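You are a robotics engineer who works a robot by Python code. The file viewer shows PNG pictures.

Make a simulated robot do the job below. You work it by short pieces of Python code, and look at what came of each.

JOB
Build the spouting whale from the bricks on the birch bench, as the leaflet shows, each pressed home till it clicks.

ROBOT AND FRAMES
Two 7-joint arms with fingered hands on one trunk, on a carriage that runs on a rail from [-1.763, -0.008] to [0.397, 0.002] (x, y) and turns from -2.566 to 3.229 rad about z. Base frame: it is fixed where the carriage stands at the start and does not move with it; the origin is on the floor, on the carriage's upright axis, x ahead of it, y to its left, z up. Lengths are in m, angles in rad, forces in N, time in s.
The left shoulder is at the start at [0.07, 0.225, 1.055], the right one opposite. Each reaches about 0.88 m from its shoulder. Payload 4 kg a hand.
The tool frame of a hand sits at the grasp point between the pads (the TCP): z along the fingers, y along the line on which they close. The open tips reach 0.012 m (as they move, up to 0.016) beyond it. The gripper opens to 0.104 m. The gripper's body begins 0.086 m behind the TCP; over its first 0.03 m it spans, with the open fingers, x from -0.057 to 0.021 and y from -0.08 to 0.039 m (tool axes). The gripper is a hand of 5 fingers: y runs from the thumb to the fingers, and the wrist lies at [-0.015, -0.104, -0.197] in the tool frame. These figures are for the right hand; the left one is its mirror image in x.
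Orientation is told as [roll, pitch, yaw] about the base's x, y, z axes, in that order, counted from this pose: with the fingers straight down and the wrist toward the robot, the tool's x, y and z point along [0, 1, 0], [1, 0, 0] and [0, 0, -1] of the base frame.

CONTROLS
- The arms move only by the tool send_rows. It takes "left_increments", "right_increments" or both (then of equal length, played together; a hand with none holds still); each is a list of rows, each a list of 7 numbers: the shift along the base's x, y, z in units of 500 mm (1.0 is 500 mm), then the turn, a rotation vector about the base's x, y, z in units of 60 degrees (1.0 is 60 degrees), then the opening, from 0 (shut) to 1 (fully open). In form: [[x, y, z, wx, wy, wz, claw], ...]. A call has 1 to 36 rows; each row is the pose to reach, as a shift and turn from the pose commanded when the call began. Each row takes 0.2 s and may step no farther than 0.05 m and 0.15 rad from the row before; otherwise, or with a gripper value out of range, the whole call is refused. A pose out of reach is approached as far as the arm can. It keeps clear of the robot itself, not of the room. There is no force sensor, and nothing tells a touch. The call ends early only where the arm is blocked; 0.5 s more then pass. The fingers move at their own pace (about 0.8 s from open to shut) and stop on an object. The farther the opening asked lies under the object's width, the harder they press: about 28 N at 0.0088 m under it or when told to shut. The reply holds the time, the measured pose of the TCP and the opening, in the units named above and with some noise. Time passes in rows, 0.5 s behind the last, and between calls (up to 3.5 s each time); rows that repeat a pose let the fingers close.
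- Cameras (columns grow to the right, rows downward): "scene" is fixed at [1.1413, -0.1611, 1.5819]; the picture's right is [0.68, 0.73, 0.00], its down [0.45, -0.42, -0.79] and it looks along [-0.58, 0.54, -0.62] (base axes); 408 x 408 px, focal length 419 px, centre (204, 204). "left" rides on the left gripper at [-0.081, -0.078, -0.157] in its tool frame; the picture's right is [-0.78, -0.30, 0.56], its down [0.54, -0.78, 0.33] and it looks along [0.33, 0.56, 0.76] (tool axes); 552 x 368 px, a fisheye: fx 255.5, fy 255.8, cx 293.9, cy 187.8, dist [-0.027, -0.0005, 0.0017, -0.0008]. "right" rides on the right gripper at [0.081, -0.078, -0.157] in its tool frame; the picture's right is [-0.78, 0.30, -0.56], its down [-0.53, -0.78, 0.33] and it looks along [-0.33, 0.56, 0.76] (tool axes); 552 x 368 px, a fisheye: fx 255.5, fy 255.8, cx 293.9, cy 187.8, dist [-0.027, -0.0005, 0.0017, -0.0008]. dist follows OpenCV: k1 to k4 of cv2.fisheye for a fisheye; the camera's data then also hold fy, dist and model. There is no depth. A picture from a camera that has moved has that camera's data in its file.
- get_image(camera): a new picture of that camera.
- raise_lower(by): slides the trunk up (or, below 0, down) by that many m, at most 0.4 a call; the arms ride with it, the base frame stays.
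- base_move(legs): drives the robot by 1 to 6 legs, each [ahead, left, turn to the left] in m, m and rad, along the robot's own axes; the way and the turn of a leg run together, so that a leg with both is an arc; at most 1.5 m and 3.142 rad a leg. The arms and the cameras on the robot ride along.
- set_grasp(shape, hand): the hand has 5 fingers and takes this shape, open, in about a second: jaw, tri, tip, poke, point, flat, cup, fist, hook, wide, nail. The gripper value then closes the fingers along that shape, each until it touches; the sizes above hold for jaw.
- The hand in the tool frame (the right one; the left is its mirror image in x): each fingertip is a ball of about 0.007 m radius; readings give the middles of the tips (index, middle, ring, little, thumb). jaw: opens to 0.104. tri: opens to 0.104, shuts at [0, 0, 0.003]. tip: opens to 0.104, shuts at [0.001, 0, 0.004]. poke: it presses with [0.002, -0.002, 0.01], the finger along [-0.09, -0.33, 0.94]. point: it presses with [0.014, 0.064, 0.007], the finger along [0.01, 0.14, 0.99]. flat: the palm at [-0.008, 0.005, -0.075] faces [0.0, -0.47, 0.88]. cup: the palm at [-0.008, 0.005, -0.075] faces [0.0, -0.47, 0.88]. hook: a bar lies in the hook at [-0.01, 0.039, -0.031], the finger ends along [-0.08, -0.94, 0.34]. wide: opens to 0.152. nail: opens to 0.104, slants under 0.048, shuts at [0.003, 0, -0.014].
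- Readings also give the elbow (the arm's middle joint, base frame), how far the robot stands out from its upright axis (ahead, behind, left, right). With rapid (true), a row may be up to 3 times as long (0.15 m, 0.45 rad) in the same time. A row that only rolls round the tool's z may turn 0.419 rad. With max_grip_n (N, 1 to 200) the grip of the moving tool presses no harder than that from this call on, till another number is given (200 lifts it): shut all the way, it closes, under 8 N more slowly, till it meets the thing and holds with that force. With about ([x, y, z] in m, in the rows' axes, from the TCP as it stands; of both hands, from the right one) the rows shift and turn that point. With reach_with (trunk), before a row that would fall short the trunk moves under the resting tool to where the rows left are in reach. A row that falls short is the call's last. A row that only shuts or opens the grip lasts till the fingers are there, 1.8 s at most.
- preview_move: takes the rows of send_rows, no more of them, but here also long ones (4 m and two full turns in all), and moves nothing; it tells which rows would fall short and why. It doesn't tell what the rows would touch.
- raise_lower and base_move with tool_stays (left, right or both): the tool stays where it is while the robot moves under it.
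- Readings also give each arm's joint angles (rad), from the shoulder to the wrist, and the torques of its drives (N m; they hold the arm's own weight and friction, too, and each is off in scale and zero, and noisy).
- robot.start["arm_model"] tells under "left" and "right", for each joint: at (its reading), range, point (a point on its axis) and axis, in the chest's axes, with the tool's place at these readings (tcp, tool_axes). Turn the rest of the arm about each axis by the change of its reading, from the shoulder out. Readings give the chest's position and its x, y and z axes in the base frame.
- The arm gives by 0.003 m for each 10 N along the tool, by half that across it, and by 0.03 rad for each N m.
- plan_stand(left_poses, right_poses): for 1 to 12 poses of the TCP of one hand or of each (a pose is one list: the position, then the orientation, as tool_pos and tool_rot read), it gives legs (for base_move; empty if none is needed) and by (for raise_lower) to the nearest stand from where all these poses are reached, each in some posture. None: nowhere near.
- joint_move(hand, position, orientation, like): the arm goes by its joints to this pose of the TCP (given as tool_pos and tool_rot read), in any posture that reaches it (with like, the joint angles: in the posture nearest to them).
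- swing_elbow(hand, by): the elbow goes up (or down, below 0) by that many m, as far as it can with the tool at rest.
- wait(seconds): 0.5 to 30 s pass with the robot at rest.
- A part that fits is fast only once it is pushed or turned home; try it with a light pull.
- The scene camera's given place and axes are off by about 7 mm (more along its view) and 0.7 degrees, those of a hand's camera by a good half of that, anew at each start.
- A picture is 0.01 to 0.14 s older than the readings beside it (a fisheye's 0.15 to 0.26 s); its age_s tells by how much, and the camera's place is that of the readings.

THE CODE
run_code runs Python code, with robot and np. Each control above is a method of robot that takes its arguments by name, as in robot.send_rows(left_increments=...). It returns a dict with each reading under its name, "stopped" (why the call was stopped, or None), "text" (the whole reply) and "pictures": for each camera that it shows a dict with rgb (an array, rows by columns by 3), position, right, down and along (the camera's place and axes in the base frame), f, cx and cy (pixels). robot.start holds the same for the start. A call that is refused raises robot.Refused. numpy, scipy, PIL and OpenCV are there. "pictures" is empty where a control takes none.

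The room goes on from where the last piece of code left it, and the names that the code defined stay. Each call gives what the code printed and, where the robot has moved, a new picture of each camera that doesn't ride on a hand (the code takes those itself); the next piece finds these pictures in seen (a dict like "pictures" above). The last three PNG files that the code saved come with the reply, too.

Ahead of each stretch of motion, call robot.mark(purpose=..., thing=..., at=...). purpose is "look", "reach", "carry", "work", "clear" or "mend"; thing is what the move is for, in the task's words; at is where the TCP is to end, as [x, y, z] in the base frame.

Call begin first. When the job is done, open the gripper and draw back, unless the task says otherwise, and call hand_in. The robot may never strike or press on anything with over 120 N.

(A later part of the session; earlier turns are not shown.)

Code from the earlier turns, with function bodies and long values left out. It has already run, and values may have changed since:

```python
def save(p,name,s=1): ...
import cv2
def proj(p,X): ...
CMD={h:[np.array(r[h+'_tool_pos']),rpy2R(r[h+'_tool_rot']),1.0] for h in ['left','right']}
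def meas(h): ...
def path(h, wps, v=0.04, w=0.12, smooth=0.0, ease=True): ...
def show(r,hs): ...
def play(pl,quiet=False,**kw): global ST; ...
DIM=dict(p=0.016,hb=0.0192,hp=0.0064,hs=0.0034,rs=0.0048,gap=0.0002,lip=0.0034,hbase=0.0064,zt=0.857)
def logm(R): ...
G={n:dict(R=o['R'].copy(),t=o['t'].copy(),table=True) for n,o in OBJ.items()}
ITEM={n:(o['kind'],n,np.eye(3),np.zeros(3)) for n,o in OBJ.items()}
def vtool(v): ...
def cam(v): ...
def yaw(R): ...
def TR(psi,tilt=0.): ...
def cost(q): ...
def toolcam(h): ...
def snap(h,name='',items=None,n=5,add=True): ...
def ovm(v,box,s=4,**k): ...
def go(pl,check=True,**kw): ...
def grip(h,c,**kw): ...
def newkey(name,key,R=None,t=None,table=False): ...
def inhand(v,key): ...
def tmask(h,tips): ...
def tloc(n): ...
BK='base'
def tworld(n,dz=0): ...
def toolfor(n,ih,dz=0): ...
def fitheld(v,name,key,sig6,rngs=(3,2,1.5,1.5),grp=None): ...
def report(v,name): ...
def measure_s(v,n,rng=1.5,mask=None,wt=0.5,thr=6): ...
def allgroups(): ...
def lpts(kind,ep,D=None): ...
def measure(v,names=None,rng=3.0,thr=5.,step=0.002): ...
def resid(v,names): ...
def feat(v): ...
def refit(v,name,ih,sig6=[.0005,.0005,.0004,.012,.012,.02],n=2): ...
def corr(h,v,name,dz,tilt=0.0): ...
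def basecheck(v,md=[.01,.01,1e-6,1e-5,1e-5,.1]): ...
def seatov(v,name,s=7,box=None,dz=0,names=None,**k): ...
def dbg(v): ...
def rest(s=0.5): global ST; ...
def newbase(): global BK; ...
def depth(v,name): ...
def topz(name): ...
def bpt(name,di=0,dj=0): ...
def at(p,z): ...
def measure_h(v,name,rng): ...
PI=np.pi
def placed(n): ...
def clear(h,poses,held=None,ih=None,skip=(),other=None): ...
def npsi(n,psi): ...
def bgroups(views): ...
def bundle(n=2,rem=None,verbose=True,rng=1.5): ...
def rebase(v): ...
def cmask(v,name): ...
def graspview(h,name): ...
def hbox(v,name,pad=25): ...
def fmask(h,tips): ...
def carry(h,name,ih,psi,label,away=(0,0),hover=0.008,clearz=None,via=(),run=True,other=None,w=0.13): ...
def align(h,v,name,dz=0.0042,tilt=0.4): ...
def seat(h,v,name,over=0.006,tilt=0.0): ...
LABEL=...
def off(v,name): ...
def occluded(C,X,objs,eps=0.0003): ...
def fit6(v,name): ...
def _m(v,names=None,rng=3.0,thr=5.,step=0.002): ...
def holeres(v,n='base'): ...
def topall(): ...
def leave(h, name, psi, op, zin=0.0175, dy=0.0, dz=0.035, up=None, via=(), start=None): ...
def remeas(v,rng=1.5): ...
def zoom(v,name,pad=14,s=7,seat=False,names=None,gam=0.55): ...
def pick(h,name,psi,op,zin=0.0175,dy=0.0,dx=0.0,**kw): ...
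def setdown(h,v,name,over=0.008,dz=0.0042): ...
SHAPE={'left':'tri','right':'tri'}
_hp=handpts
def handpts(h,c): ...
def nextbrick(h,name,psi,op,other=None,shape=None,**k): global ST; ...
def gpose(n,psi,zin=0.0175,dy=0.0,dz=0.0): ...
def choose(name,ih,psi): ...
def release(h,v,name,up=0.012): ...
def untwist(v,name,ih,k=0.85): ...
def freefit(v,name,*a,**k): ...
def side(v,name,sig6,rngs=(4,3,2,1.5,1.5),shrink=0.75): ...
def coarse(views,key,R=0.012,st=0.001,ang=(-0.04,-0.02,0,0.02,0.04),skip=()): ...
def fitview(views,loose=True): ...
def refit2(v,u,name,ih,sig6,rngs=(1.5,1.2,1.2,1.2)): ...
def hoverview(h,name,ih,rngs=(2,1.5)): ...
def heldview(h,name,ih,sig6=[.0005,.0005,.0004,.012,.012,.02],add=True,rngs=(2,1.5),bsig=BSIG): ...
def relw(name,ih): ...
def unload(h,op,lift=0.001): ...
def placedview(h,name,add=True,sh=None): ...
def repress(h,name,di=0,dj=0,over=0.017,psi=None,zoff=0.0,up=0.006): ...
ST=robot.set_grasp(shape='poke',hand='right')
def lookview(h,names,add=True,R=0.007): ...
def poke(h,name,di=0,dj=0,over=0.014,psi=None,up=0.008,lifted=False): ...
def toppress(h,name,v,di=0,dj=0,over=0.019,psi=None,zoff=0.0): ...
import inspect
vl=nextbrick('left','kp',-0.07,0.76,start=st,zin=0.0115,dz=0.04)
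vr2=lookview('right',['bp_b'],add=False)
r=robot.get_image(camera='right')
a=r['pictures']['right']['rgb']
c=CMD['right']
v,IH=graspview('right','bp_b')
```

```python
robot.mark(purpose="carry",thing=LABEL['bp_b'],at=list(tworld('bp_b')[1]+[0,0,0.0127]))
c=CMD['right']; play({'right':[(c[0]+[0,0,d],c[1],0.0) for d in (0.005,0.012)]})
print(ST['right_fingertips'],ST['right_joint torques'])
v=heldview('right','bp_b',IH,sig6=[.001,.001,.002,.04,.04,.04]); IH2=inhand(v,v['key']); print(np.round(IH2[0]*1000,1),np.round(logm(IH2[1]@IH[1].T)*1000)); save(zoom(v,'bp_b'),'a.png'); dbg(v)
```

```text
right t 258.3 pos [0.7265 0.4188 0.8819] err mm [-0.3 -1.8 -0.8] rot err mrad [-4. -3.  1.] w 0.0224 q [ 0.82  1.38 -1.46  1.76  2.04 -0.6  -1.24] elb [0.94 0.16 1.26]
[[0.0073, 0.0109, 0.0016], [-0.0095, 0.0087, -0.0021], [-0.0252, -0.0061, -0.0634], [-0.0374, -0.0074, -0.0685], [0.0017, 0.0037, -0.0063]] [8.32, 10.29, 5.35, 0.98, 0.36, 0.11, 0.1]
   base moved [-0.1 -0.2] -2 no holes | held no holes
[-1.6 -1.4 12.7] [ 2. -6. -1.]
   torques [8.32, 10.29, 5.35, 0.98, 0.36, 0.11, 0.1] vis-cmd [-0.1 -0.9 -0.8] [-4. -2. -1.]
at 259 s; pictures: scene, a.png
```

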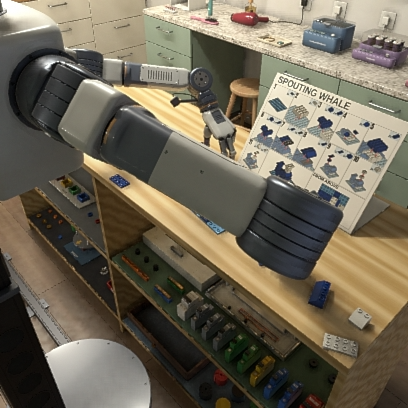

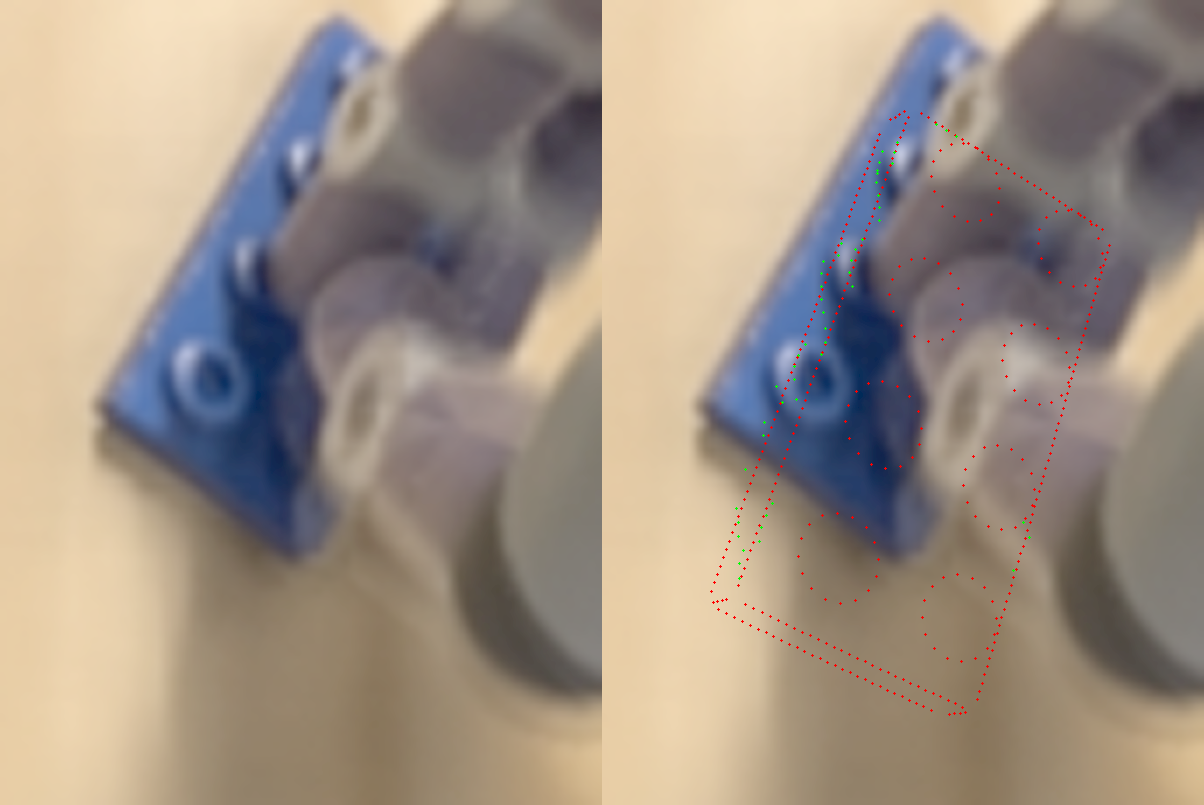

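```python
robot.mark(purpose="mend",thing=LABEL['bp_b'],at=list(G['bp_b']['t']+[0,0,0.0125]))
c=CMD['right']; play({'right':[(c[0]+[0,0,0.007],c[1],0.2),(c[0]+[0,0,0.009],c[1],0.76)]},quiet=True); rest(); show(ST,['right'])
ITEM['bp_b']=('p24','bp_b',np.eye(3),np.zeros(3))
u=snap('right',add=False); u['sig']=(0.0012,0.002); u['bk']=BK
fitview([u]); u['full']=True
print(coarse([u],'bp_b',R=0.016,st=0.001,ang=np.arange(-0.3,0.31,0.03)))
vr=lookview('right',['bp_b'],add=False)
save(zoom(vr,'bp_b'),'a.png'); print(G['bp_b']['t'],yaw(G['bp_b']['R']),ST['right_fingertips'])
```

```text
right t 260.2 pos [0.7282 0.4203 0.8917] err mm [ 1.4 -0.3  0. ] rot err mrad [-4. -3.  1.] w 0.081 q [ 0.83  1.4  -1.46  1.78  2.03 -0.61 -1.22] elb [0.94 0.15 1.27]
   coarse bp_b [-16.   4.] -0.15000000000000013
(np.float64(10.09335065133381), array([-0.016,  0.004,  0.   ]), np.float64(-0.15000000000000013))
view d [-0.7  0.2 -0.1  0.6  0.7 -0.2] base moved [0.2 0.1] 1 no holes {'bp_b': ([-0.9, 0.9], 13)}
[0.7108 0.4261 0.8591] -0.5186227228094934 [[0.0088, 0.0454, 0.0043], [-0.0091, 0.0464, 0.0042], [-0.0251, -0.0075, -0.0553], [-0.0362, -0.0075, -0.0618], [0.0, -0.0471, 0.0023]]
at 260 s; pictures: scene, a.png
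```

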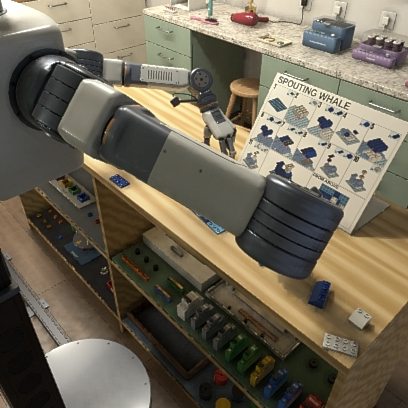

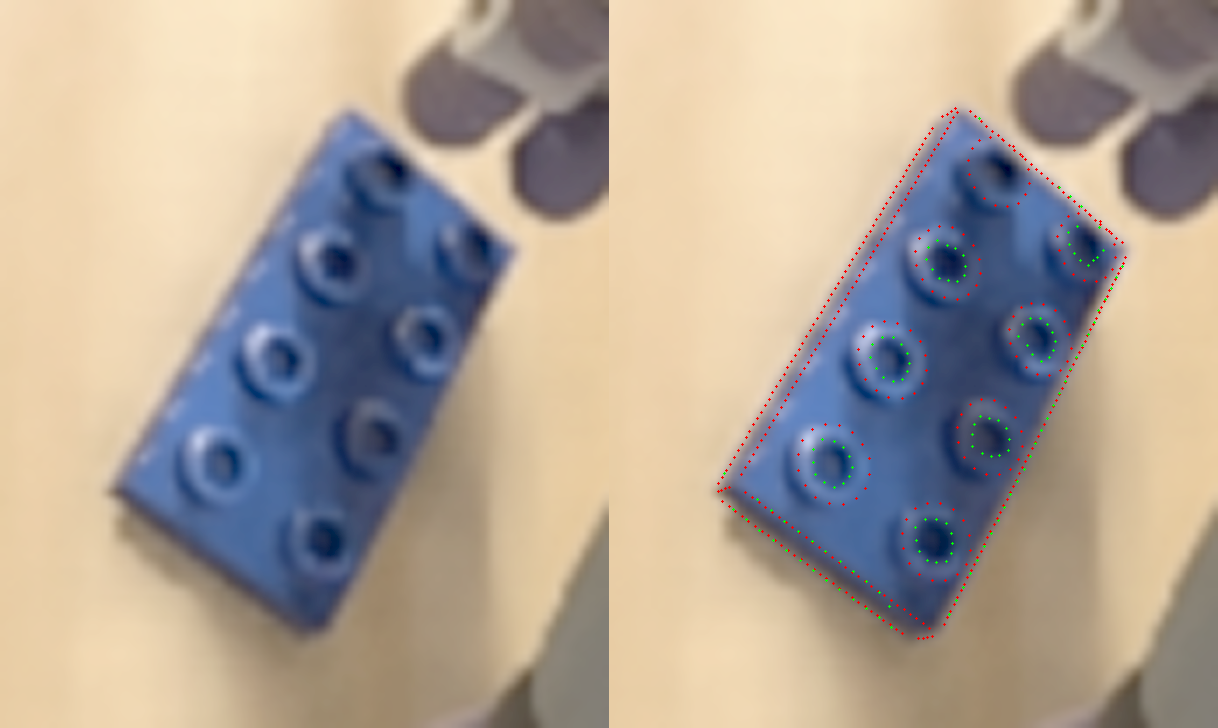

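```python
def pickplate(h,name,psi,op=0.72,zin=0.0113,N=6,press=0.0035,dx=0.0):
    p,R=gpose(name,npsi(name,psi),zin); p=p+R@np.array([dx,0,0])
    pl=path(h,[(p+[0,0,0.016],R,op,0.025),(p,R,op,0.012)],smooth=0.6); pl+=[(p,R,op)]
    cl=clear(h,pl)
    if min(x for n,x in cl.items() if n!='table')<0.001: print('too close');return None,None
    if not go({h:pl+[(p,R,0.0)]*3+[(p-[0,0,press],R,0.0)]},max_grip_n=N): return None,None
    print(ST[h+'_joint torques'])
    v,ih=graspview(h,name); dbg(v); return v,ih
v,IH=pickplate('right','bp_b',2.62)
if v: save(zoom(v,'bp_b'),'a.png')
```

```text
right 5 rows, clearance mm: [('table', np.float64(-0.7), 4), ('bp_b', np.float64(4.7), 4), ('base', np.float64(64.9), 4), ('s24c', np.float64(84.1), 0)] other 268
right t 262.8 pos [0.7085 0.4261 0.8719] err mm [-1.4 -0.5  5. ] rot err mrad [ 6.  4. -3.] w 0.0605 q [ 0.81  1.36 -1.49  1.8   1.88 -0.46 -0.98] elb [0.94 0.16 1.26]
[5.99, 9.69, 2.64, 0.37, -0.24, -0.23, -0.03]
bp_b moved [ 0.6 -0.6  0. ] [ 3. -2.  4.] inhand [-1.4 -4.  12.5] view d [-0.7  0.1 -0.5  0.6  0.7  0.4] tips [[8.0, 34.0, 4.0], [-10.0, 34.0, 4.0], [0.0, -42.0, 2.0]]
   torques [5.99, 9.69, 2.64, 0.37, -0.24, -0.23, -0.03] vis-cmd [-2.6 -0.4  4.8] [ 6.  5. -1.]
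at 263 s; pictures: scene, a.png
```

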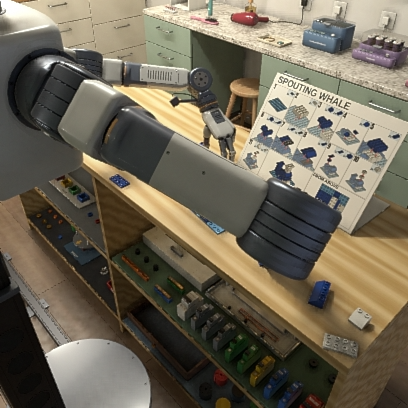

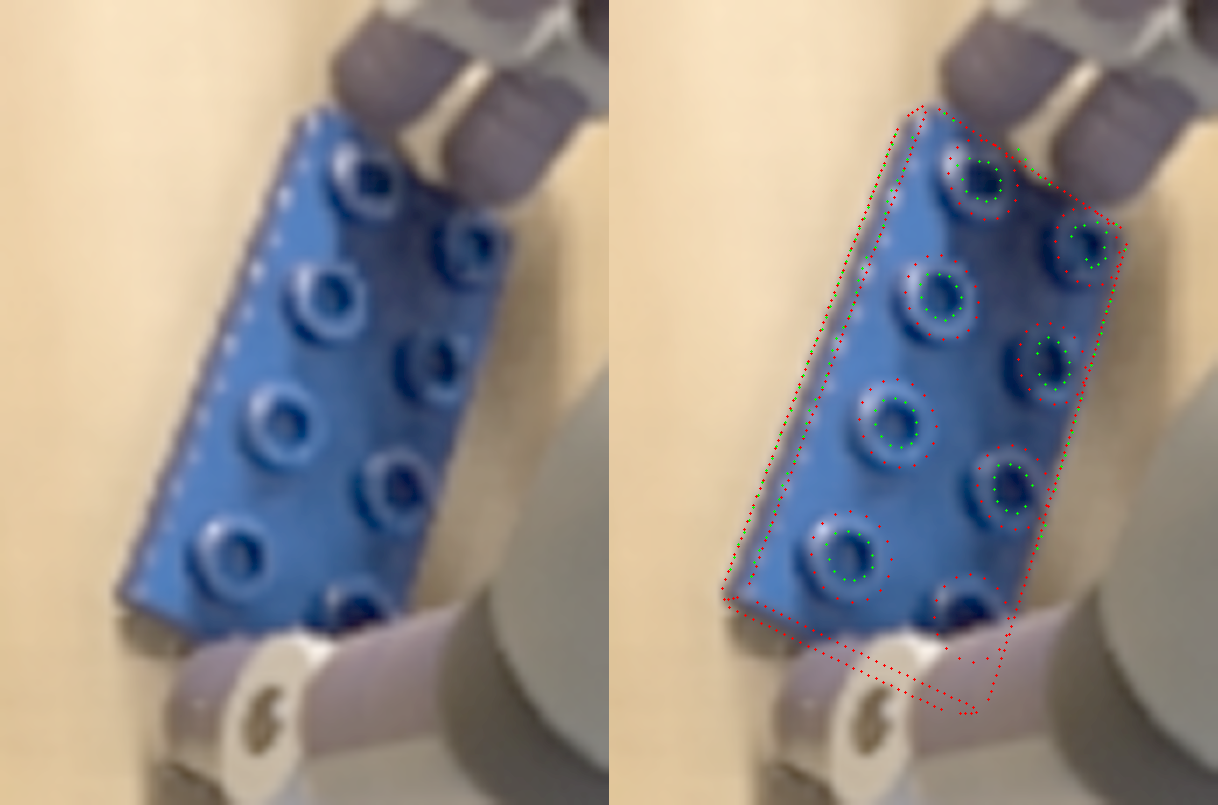

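```python
robot.mark(purpose="carry",thing=LABEL['bp_b'],at=list(tworld('bp_b')[1]+[0,0,0.0127]))
c=CMD['right']; play({'right':[(c[0]+[0,0,d],c[1],0.0) for d in (0.004,0.009,0.016)]}); rest()
print(ST['right_fingertips'],ST['right_joint torques'])
v=heldview('right','bp_b',IH,sig6=[.002,.002,.002,.04,.04,.04],rngs=(3,2)); IH2=inhand(v,v['key']); print(np.round(IH2[0]*1000,1),np.round(logm(IH2[1]@IH[1].T)*1000)); save(zoom(v,'bp_b'),'a.png'); dbg(v)
```

```text
right t 263.9 pos [0.7098 0.4253 0.8823] err mm [-0.1 -1.3 -0.6] rot err mrad [ 1.  2. -1.] w 0.0419 q [ 0.82  1.38 -1.48  1.83  1.86 -0.48 -0.96] elb [0.94 0.16 1.26]
[[0.0093, 0.018, 0.0041], [-0.0089, 0.019, 0.004], [-0.0253, -0.0073, -0.0551], [-0.0362, -0.0079, -0.0621], [0.0006, -0.0211, 0.0031]] [8.02, 10.53, 5.1, 1.63, 0.31, 0.07, -0.06]
   base moved [-0.4  0.3] 0 3 holes mean [-0.03 -0.05] rms 0.07 | held no holes
[-2.9 -4.5 12.9] [-1. -4. 17.]
   torques [8.02, 10.53, 5.1, 1.63, 0.31, 0.07, -0.06] vis-cmd [-1.9 -0.2 -0.7] [-0.  4. -1.]
at 265 s; pictures: scene, a.png
```

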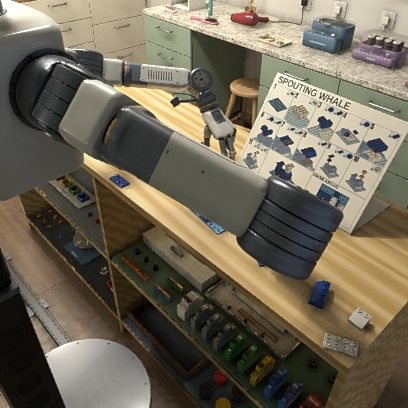

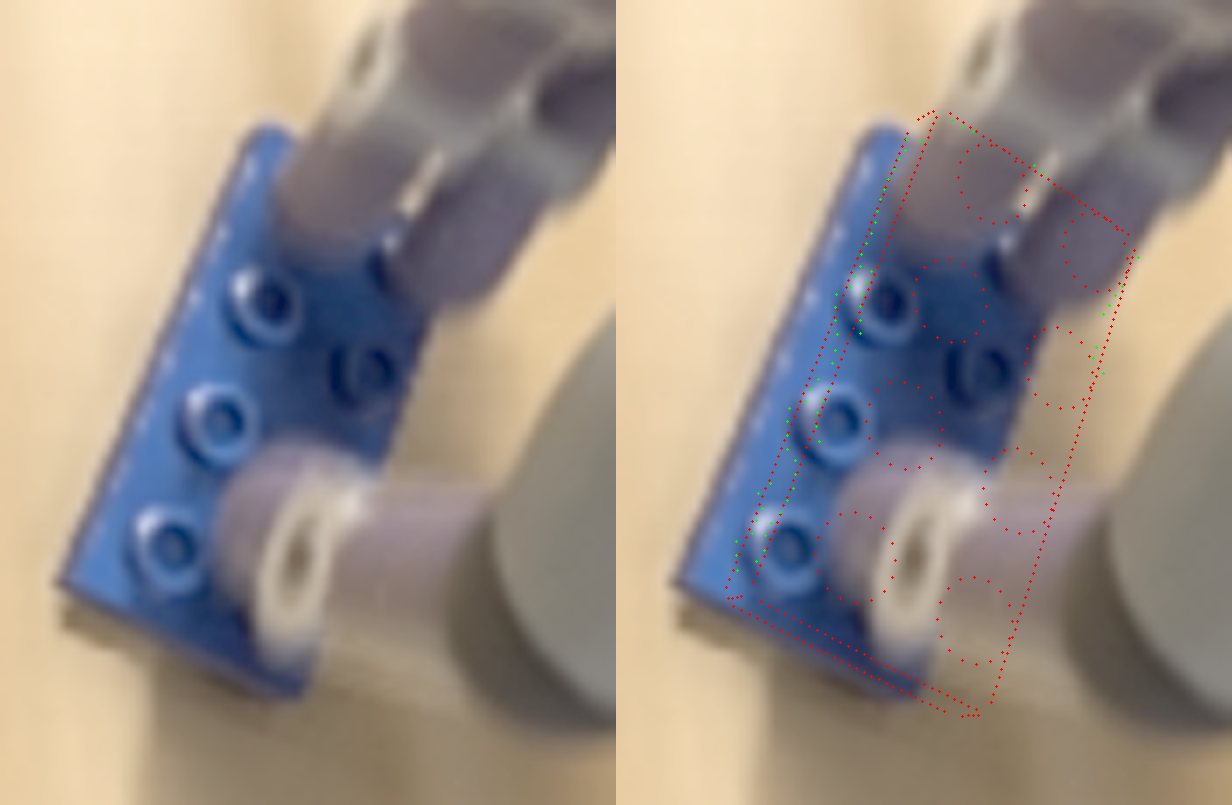

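```python
def tipov(u,box,s=9,r=0.007):
    a=cv2.resize(u['pic']['rgb'][box[1]:box[3],box[0]:box[2]],None,fx=s,fy=s,interpolation=cv2.INTER_CUBIC); a=(255*(a/255.)**0.55).astype(np.uint8).copy()
    pt,Rt=vtool(u); c=cam(u)
    for t in np.array(u['tips'])[[0,1,4]]:
        X=pt+Rt@t; d=X-c['position']; d/=np.linalg.norm(d); e1=np.cross(d,[0,0,1]); e1/=np.linalg.norm(e1); e2=np.cross(d,e1)
        for an in np.linspace(0,2*PI,40):
            q=(proj(c,X+r*(np.cos(an)*e1+np.sin(an)*e2))-box[:2]+0.5)*s; cv2.circle(a,tuple(np.round(q).astype(int)),1,(255,0,0),-1)
        q=(proj(c,X)-box[:2]+0.5)*s; cv2.circle(a,tuple(np.round(q).astype(int)),3,(0,255,0),-1)
    return a
save(np.hstack([tipov(vr,[245,150,345,310],s=6),tipov(vr2,[245,150,345,310],s=6)]),'a.png')
save(tipov(vl,[220,140,350,330],s=6),'b.png')
r=robot.get_image(camera='left'); a=r['pictures']['left']['rgb']; save(cv2.resize(a[0:60,250:350],None,fx=10,fy=10,interpolation=cv2.INTER_CUBIC),'c.png')
```

```text
at 265 s; pictures: a.png, b.png, c.png
```

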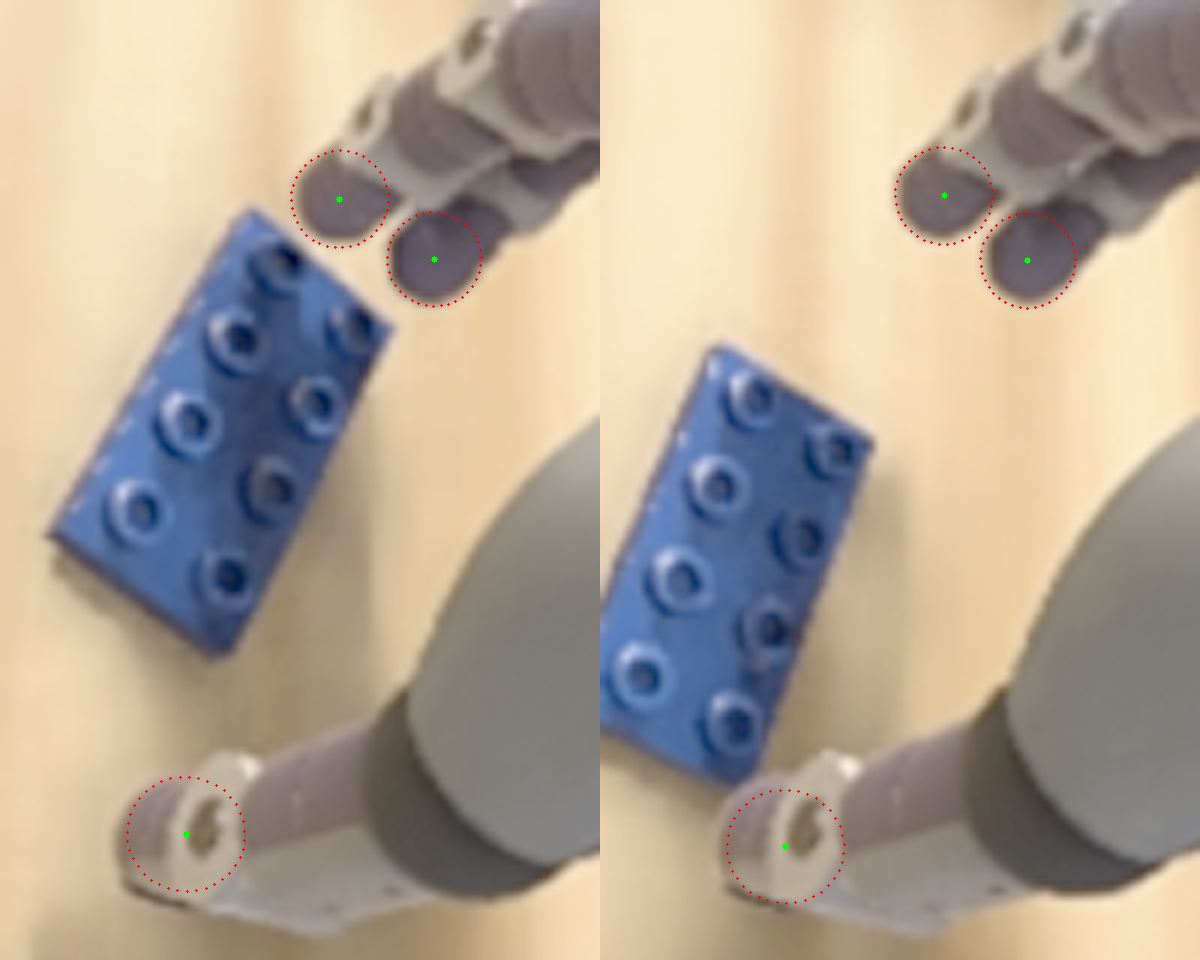

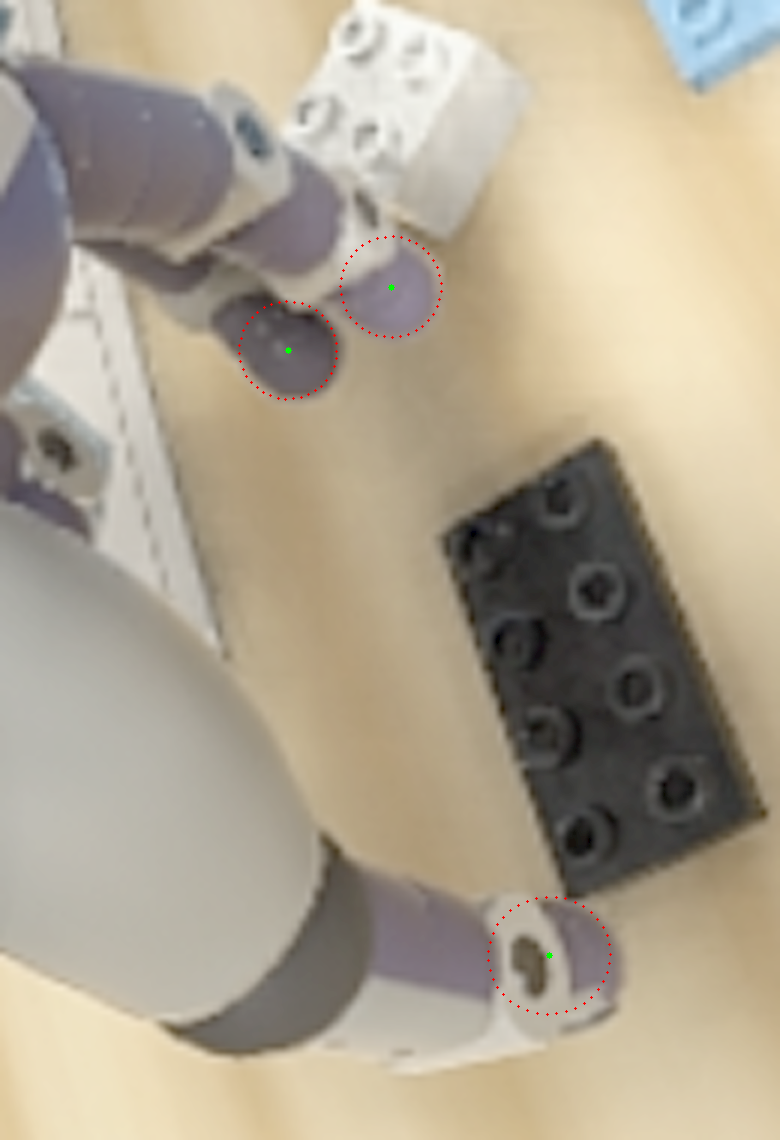

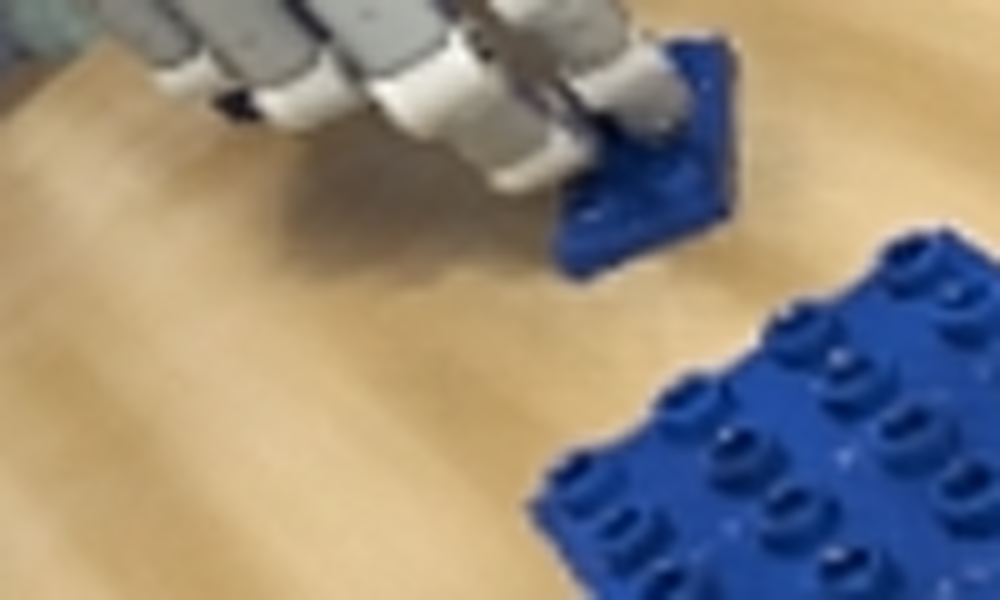

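```python
robot.mark(purpose="mend",thing=LABEL['bp_b'],at=list(G['bp_b']['t']+[0,0,0.0125]))
c=CMD['right']; play({'right':[(c[0]+[0,0,0.005],c[1],0.45),(c[0]+[0,0,0.006],c[1],0.70)]},quiet=True); rest(); show(ST,['right'])
ITEM['bp_b']=('p24','bp_b',np.eye(3),np.zeros(3))
vr=lookview('right',['bp_b'],add=False); print(G['bp_b']['t'],yaw(G['bp_b']['R']),ST['right_fingertips'])
save(zoom(vr,'bp_b'),'a.png')
```

```text
right t 266.6 pos [0.7093 0.4261 0.8883] err mm [-0.6 -0.5 -0.6] rot err mrad [-1.  3. -1.] w 0.0744 q [ 0.83  1.39 -1.48  1.84  1.85 -0.49 -0.94] elb [0.94 0.16 1.26]
view d [-1.   0.7  0.3  0.5  0.6  0.2] base moved [-0.   0.3] 0 3 holes mean [ 0.01 -0.09] rms 0.19 {'bp_b': ([1.4, -1.8], -23)}
[0.7121 0.4242 0.8591] -0.5413835050633369 [[0.0087, 0.0427, 0.0039], [-0.0086, 0.0432, 0.0043], [-0.0253, -0.0073, -0.0551], [-0.0362, -0.0079, -0.0621], [-0.0004, -0.0452, 0.0035]]
at 267 s; pictures: scene, a.png
```

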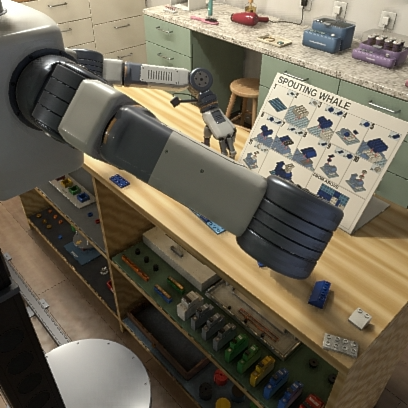

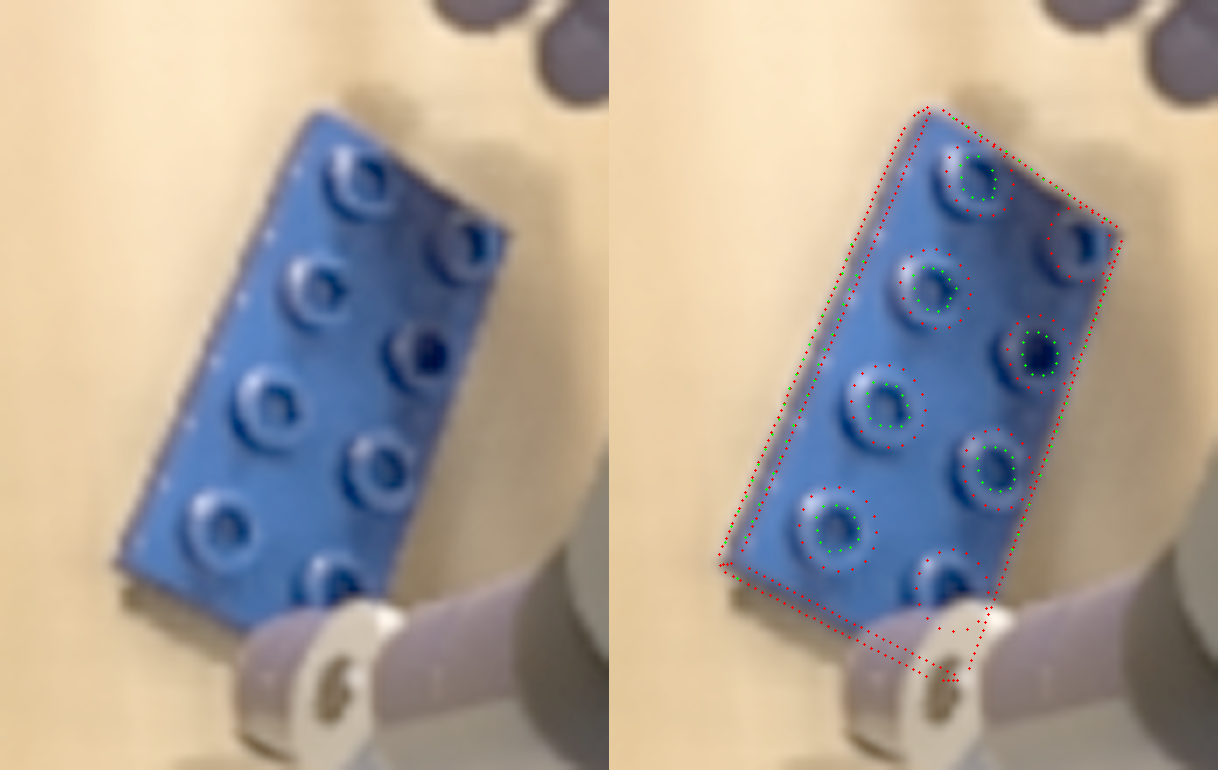

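```python
h='right'; name='bp_b'; op=0.70
p,R=gpose(name,npsi(name,2.6),0.0113)
pl=path(h,[(p,R,op,0.007)])
go({h:pl+[(p,R,op)]+[(p,R,0.0)]*2},max_grip_n=5)
def tp(h): print('  t %.1f w %.4f'%(ST['time_s'],ST[h+'_gripper_width']),np.round(np.array(ST[h+'_fingertips'])[[0,1,4]]*1000,1).tolist(),'z %.4f'%meas(h)[0][2])
tp(h)
for i in range(3): rest(); tp(h)
v,IH=graspview(h,name); dbg(v); save(np.hstack([zoom(v,name)]),'a.png')
```

```text
right t 269.1 pos [0.7125 0.425  0.8723] err mm [1.2 0.2 1.9] rot err mrad [ 7. -2.  1.] w 0.06 q [ 0.8   1.37 -1.48  1.81  1.86 -0.44 -0.96] elb [0.94 0.16 1.26]
  t 269.1 w 0.0600 [[9.1, 36.6, 3.6], [-9.4, 35.5, 4.6], [-0.5, -39.4, 2.4]] z 0.8723
  t 269.6 w 0.0594 [[8.2, 35.2, 4.1], [-9.1, 35.1, 4.0], [-0.5, -39.4, 2.4]] z 0.8725
  t 270.1 w 0.0594 [[8.2, 35.2, 4.1], [-9.1, 35.1, 4.0], [-0.1, -38.9, 2.8]] z 0.8725
  t 270.6 w 0.0594 [[8.2, 35.2, 4.1], [-9.1, 35.1, 4.0], [-0.1, -38.9, 2.8]] z 0.8725
bp_b moved [ 0.9 -0.7  0. ] [ 3. -3.  8.] inhand [ 1.4 -1.6 13. ] view d [-0.3  0.3 -0.4  0.6  0.5 -0.2] tips [[8.0, 35.0, 4.0], [-9.0, 35.0, 4.0], [-0.0, -39.0, 3.0]]
   torques [7.76, 10.63, 4.55, 1.16, 0.14, 0.12, 0.0] vis-cmd [1.  0.7 1.7] [ 6. -3.  2.]
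at 271 s; pictures: scene, a.png
```

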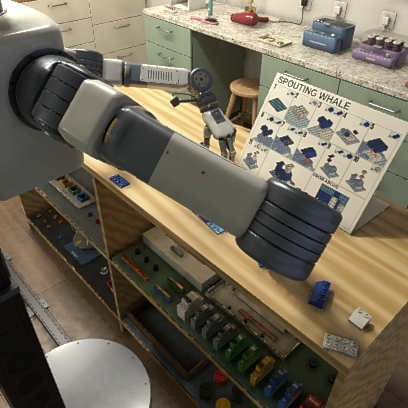

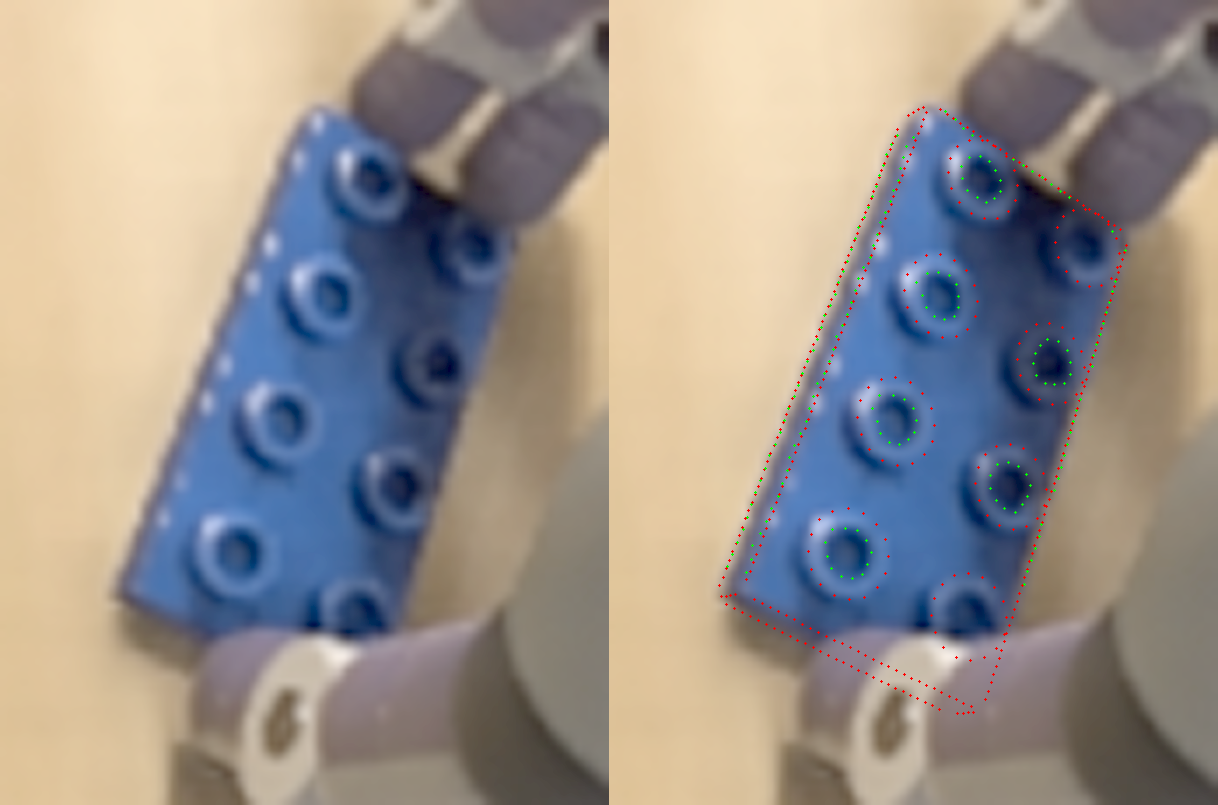

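```python
robot.mark(purpose="carry",thing=LABEL['bp_b'],at=list(tworld('bp_b')[1]+[0,0,0.0127]))
c=CMD['right']; play({'right':[(c[0]+[0,0,d],c[1],0.0) for d in (-0.003,-0.003,0.0,0.003,0.006,0.009)]}); tp(h); rest(); tp(h)
v=heldview('right','bp_b',IH,sig6=[.002,.002,.002,.04,.04,.04],rngs=(3,2)); IH2=inhand(v,v['key']); print(np.round(IH2[0]*1000,1),np.round(logm(IH2[1]@IH[1].T)*1000)); save(zoom(v,'bp_b'),'a.png'); dbg(v)
```

```text
right t 272.2 pos [0.7132 0.4247 0.8797] err mm [ 1.9 -0.1  0.3] rot err mrad [ 6. -4.  1.] w 0.0418 q [ 0.81  1.39 -1.48  1.84  1.83 -0.46 -0.92] elb [0.94 0.15 1.26]
  t 272.2 w 0.0418 [[8.5, 26.4, 4.3], [-9.5, 28.5, 3.8], [1.8, -27.7, 2.4]] z 0.8797
  t 272.7 w 0.0405 [[8.8, 24.5, 3.6], [-9.5, 28.5, 3.8], [0.5, -27.7, 2.4]] z 0.8800
   base moved [ 0.2 -0.1] -1 3 holes mean [-0.08 -0.05] rms 0.10 | held no holes
[ 2.3 -1.5 13.1] [ 13.  12. -32.]
   torques [8.24, 10.56, 4.76, 1.37, 0.13, 0.06, 0.1] vis-cmd [0.1 0.3 1.8] [ 7. -2.  2.]
at 273 s; pictures: scene, a.png
```

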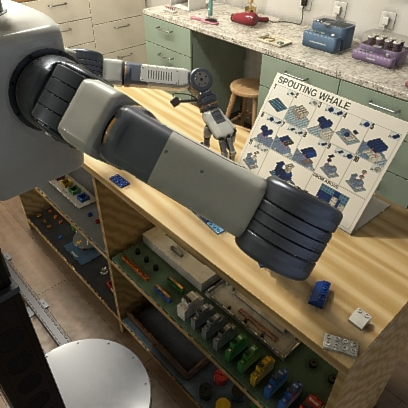

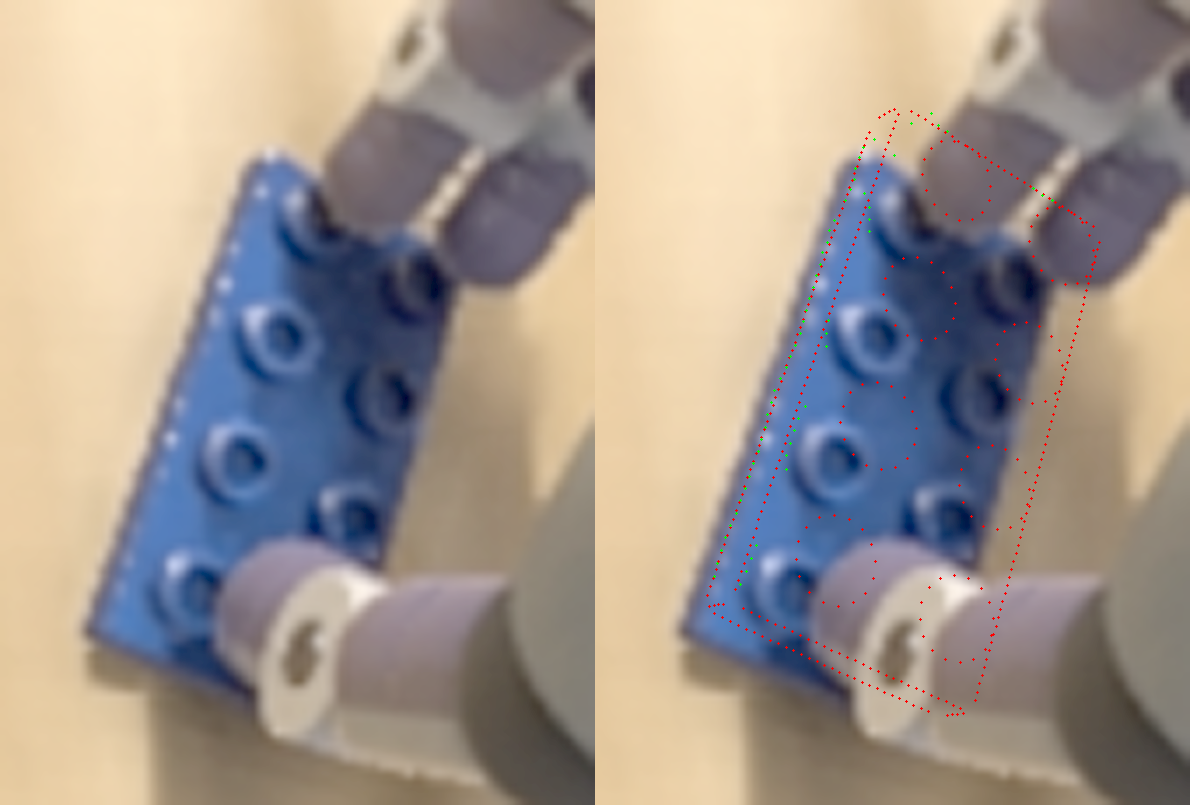

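```python
robot.mark(purpose="mend",thing=LABEL['bp_b'],at=list(G['bp_b']['t']+[0,0,0.03]))
ITEM['bp_b']=('p24','bp_b',np.eye(3),np.zeros(3))
c=CMD['right']; psi=npsi('bp_b',1.03); p=at(G['bp_b']['t'],DIM['zt']+0.038)
pl=[(c[0]+[0,0,0.002],c[1],0.55)]; sv=CMD['right']; CMD['right']=list(pl[0]); pl+=path('right',[(c[0]+[0,0,0.012],c[1],0.7),(p,TR(psi),0.9)],w=0.14,smooth=0.5); CMD['right']=sv
clear('right',pl[1:])
if go({'right':pl},max_grip_n=5):
    ST=robot.set_grasp(shape='nail',hand='right'); SHAPE['right']='nail'; CMD['right'][2]=1.0; tp('right')
    c=CMD['right']; play({'right':[(c[0],c[1],0.42)]},quiet=True); rest(); tp('right'); print(ST['right_fingertips'])
    vr=lookview('right',['bp_b'],add=False); save(tipov(vr,[215,130,365,320],s=6),'a.png'); save(zoom(vr,'bp_b'),'b.png')
```

```text
right 13 rows, clearance mm: [('bp_b', np.float64(2.1), 0), ('table', np.float64(12.9), 0), ('base', np.float64(73.1), 1), ('s24c', np.float64(94.7), 12)] other 246
right t 275.9 pos [0.7124 0.4233 0.8988] err mm [ 0.3 -0.9  1.7] rot err mrad [-2. -1. -5.] w 0.0955 q [ 0.65  1.25 -1.36  2.2   0.26 -1.32  1.83] elb [0.92 0.17 1.22]
  t 276.8 w 0.0976 [[1.0, 57.1, 2.6], [-8.6, -3.8, -43.1], [-0.7, -60.1, 2.3]] z 0.8989
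  t 279.2 w 0.0438 [[0.3, 29.4, -14.2], [-9.6, -3.0, -46.8], [1.9, -30.4, -15.1]] z 0.8989
[[0.0003, 0.0294, -0.0142], [-0.0096, -0.003, -0.0468], [-0.0243, -0.0067, -0.0552], [-0.0358, -0.0086, -0.0621], [0.0019, -0.0304, -0.0151]]
view d [-1.4  1.2 -0.8 -1.1 -0.3 -0. ] base moved [-1.5  1.1] 1 13 holes mean [-0.12 -0.04] rms 0.19 {'bp_b': ([0.7, -1.1], 21)}
at 279 s; pictures: scene, a.png, b.png
```

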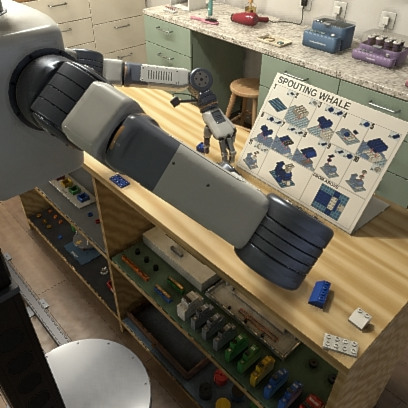

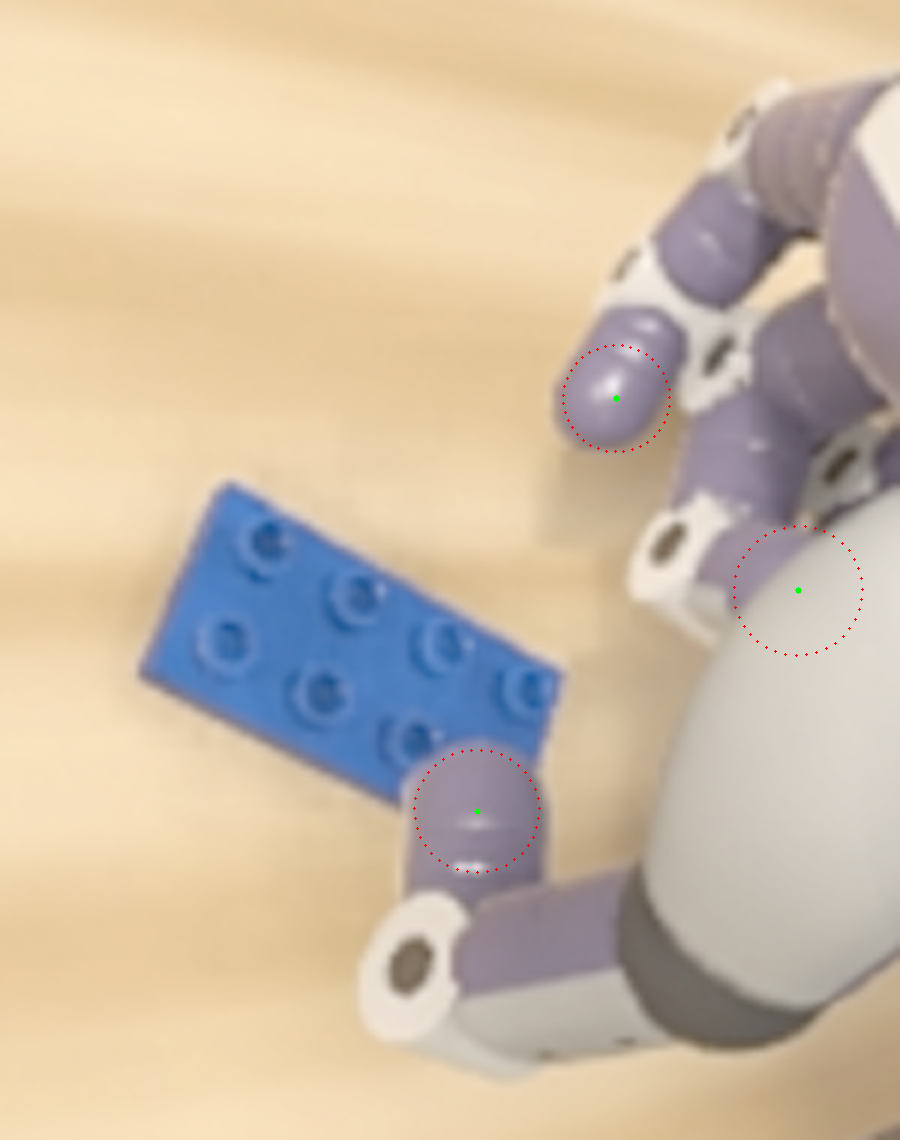

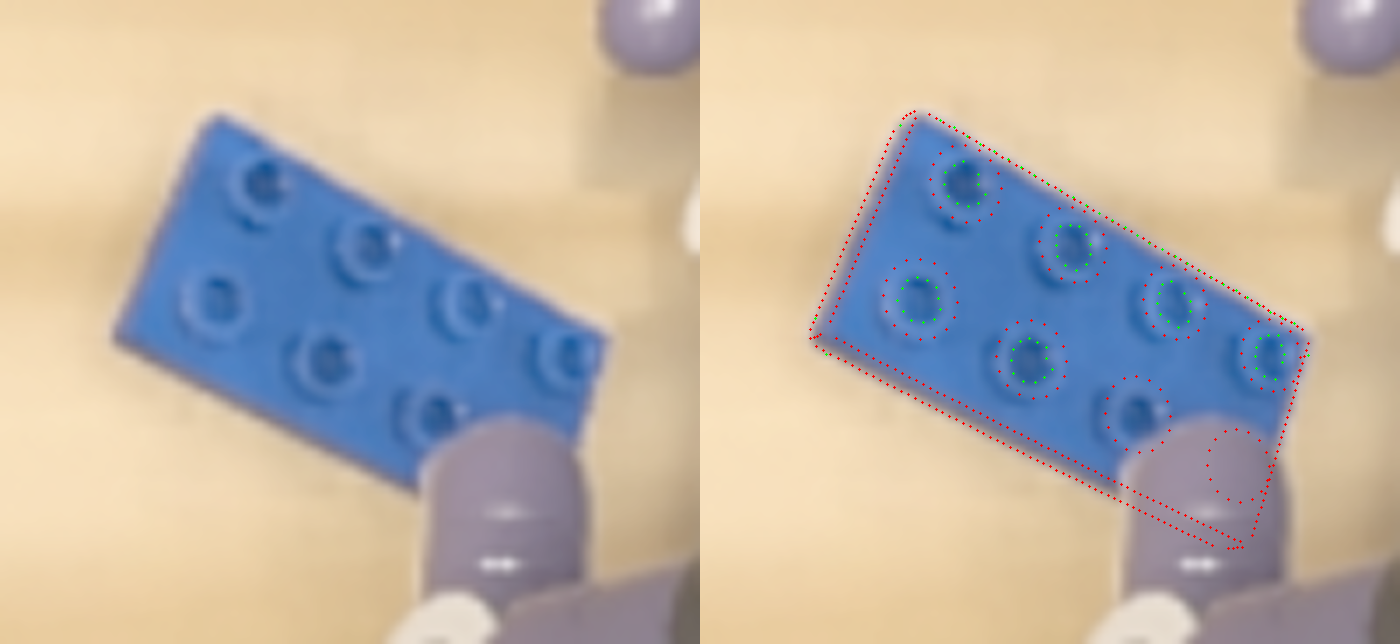

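```python
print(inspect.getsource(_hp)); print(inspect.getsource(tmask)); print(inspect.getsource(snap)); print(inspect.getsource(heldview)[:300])
import scipy.optimize as so
def onplane(u,px,x):
    pt,Rt=vtool(u); c=cam(u)
    f=lambda q: proj(c,pt+Rt@np.array([x,q[0],q[1]]))-px
    return np.round(np.r_[x,so.least_squares(f,[0,-0.02]).x]*1000,1)
P=lambda a,b: np.array([215+a/6-0.5,130+b/6-0.5])
for nm,px,xs in [('thumb IP',P(410,965),(0.008,0.011)),('index DIP',P(626,265),(0.007,0.009)),('index PIP',P(740,125),(0.009,0.012)),('middle DIP',P(668,545),(-0.002,0.0)),('middle PIP',P(716,358),(-0.002,0.0)),('thumb MP',P(700,950),(0.0,0.004))]:
    print(nm,[onplane(vr,px,x).tolist() for x in xs])
```

```text
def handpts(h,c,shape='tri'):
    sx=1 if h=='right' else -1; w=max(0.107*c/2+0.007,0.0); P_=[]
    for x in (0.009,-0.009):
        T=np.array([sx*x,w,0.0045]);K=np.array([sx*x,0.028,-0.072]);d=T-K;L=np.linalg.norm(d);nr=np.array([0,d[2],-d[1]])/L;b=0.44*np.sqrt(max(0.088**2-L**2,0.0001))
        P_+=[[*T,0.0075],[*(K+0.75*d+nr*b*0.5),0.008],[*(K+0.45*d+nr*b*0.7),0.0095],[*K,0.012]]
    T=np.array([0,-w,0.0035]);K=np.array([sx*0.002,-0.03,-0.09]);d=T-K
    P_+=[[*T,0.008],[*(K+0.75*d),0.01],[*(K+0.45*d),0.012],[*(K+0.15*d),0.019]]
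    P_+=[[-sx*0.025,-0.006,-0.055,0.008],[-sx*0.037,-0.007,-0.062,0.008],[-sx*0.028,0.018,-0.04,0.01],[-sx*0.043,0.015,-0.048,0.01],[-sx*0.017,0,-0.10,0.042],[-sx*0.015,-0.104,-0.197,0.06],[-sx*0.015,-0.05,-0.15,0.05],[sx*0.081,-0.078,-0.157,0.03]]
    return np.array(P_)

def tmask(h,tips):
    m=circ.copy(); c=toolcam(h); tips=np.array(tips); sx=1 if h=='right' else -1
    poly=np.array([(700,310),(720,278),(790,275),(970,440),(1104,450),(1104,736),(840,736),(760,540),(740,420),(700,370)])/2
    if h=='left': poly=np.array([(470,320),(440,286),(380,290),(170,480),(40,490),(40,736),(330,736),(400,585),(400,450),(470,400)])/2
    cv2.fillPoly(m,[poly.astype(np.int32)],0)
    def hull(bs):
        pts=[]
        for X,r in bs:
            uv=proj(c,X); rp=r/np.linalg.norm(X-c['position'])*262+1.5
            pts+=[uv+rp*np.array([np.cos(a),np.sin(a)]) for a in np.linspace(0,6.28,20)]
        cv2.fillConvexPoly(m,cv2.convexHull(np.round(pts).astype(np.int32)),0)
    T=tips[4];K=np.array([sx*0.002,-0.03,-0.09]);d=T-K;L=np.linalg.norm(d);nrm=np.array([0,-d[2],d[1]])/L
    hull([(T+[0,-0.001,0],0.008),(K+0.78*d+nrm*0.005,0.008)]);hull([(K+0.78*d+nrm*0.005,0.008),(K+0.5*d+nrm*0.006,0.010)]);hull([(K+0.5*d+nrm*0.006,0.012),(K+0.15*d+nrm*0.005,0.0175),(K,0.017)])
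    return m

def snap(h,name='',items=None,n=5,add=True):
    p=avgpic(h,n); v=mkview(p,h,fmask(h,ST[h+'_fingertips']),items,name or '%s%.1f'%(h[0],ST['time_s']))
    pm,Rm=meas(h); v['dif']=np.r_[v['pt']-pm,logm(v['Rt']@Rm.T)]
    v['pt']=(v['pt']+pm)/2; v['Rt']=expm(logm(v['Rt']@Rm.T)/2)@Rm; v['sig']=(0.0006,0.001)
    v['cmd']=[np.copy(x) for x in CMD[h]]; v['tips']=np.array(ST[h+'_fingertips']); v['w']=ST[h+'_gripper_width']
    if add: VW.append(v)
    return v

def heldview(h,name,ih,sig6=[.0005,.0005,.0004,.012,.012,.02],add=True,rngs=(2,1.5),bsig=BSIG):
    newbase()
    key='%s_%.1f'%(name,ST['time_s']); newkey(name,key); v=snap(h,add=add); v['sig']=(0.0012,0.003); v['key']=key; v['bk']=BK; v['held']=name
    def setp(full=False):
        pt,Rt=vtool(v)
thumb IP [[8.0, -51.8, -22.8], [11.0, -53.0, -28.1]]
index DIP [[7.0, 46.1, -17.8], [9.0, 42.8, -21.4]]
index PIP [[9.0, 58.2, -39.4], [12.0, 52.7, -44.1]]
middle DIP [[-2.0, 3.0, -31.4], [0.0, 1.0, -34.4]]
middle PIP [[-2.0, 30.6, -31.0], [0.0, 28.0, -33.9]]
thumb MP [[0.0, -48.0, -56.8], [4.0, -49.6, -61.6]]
at 279 s; pictures: none, as the robot has not moved
```

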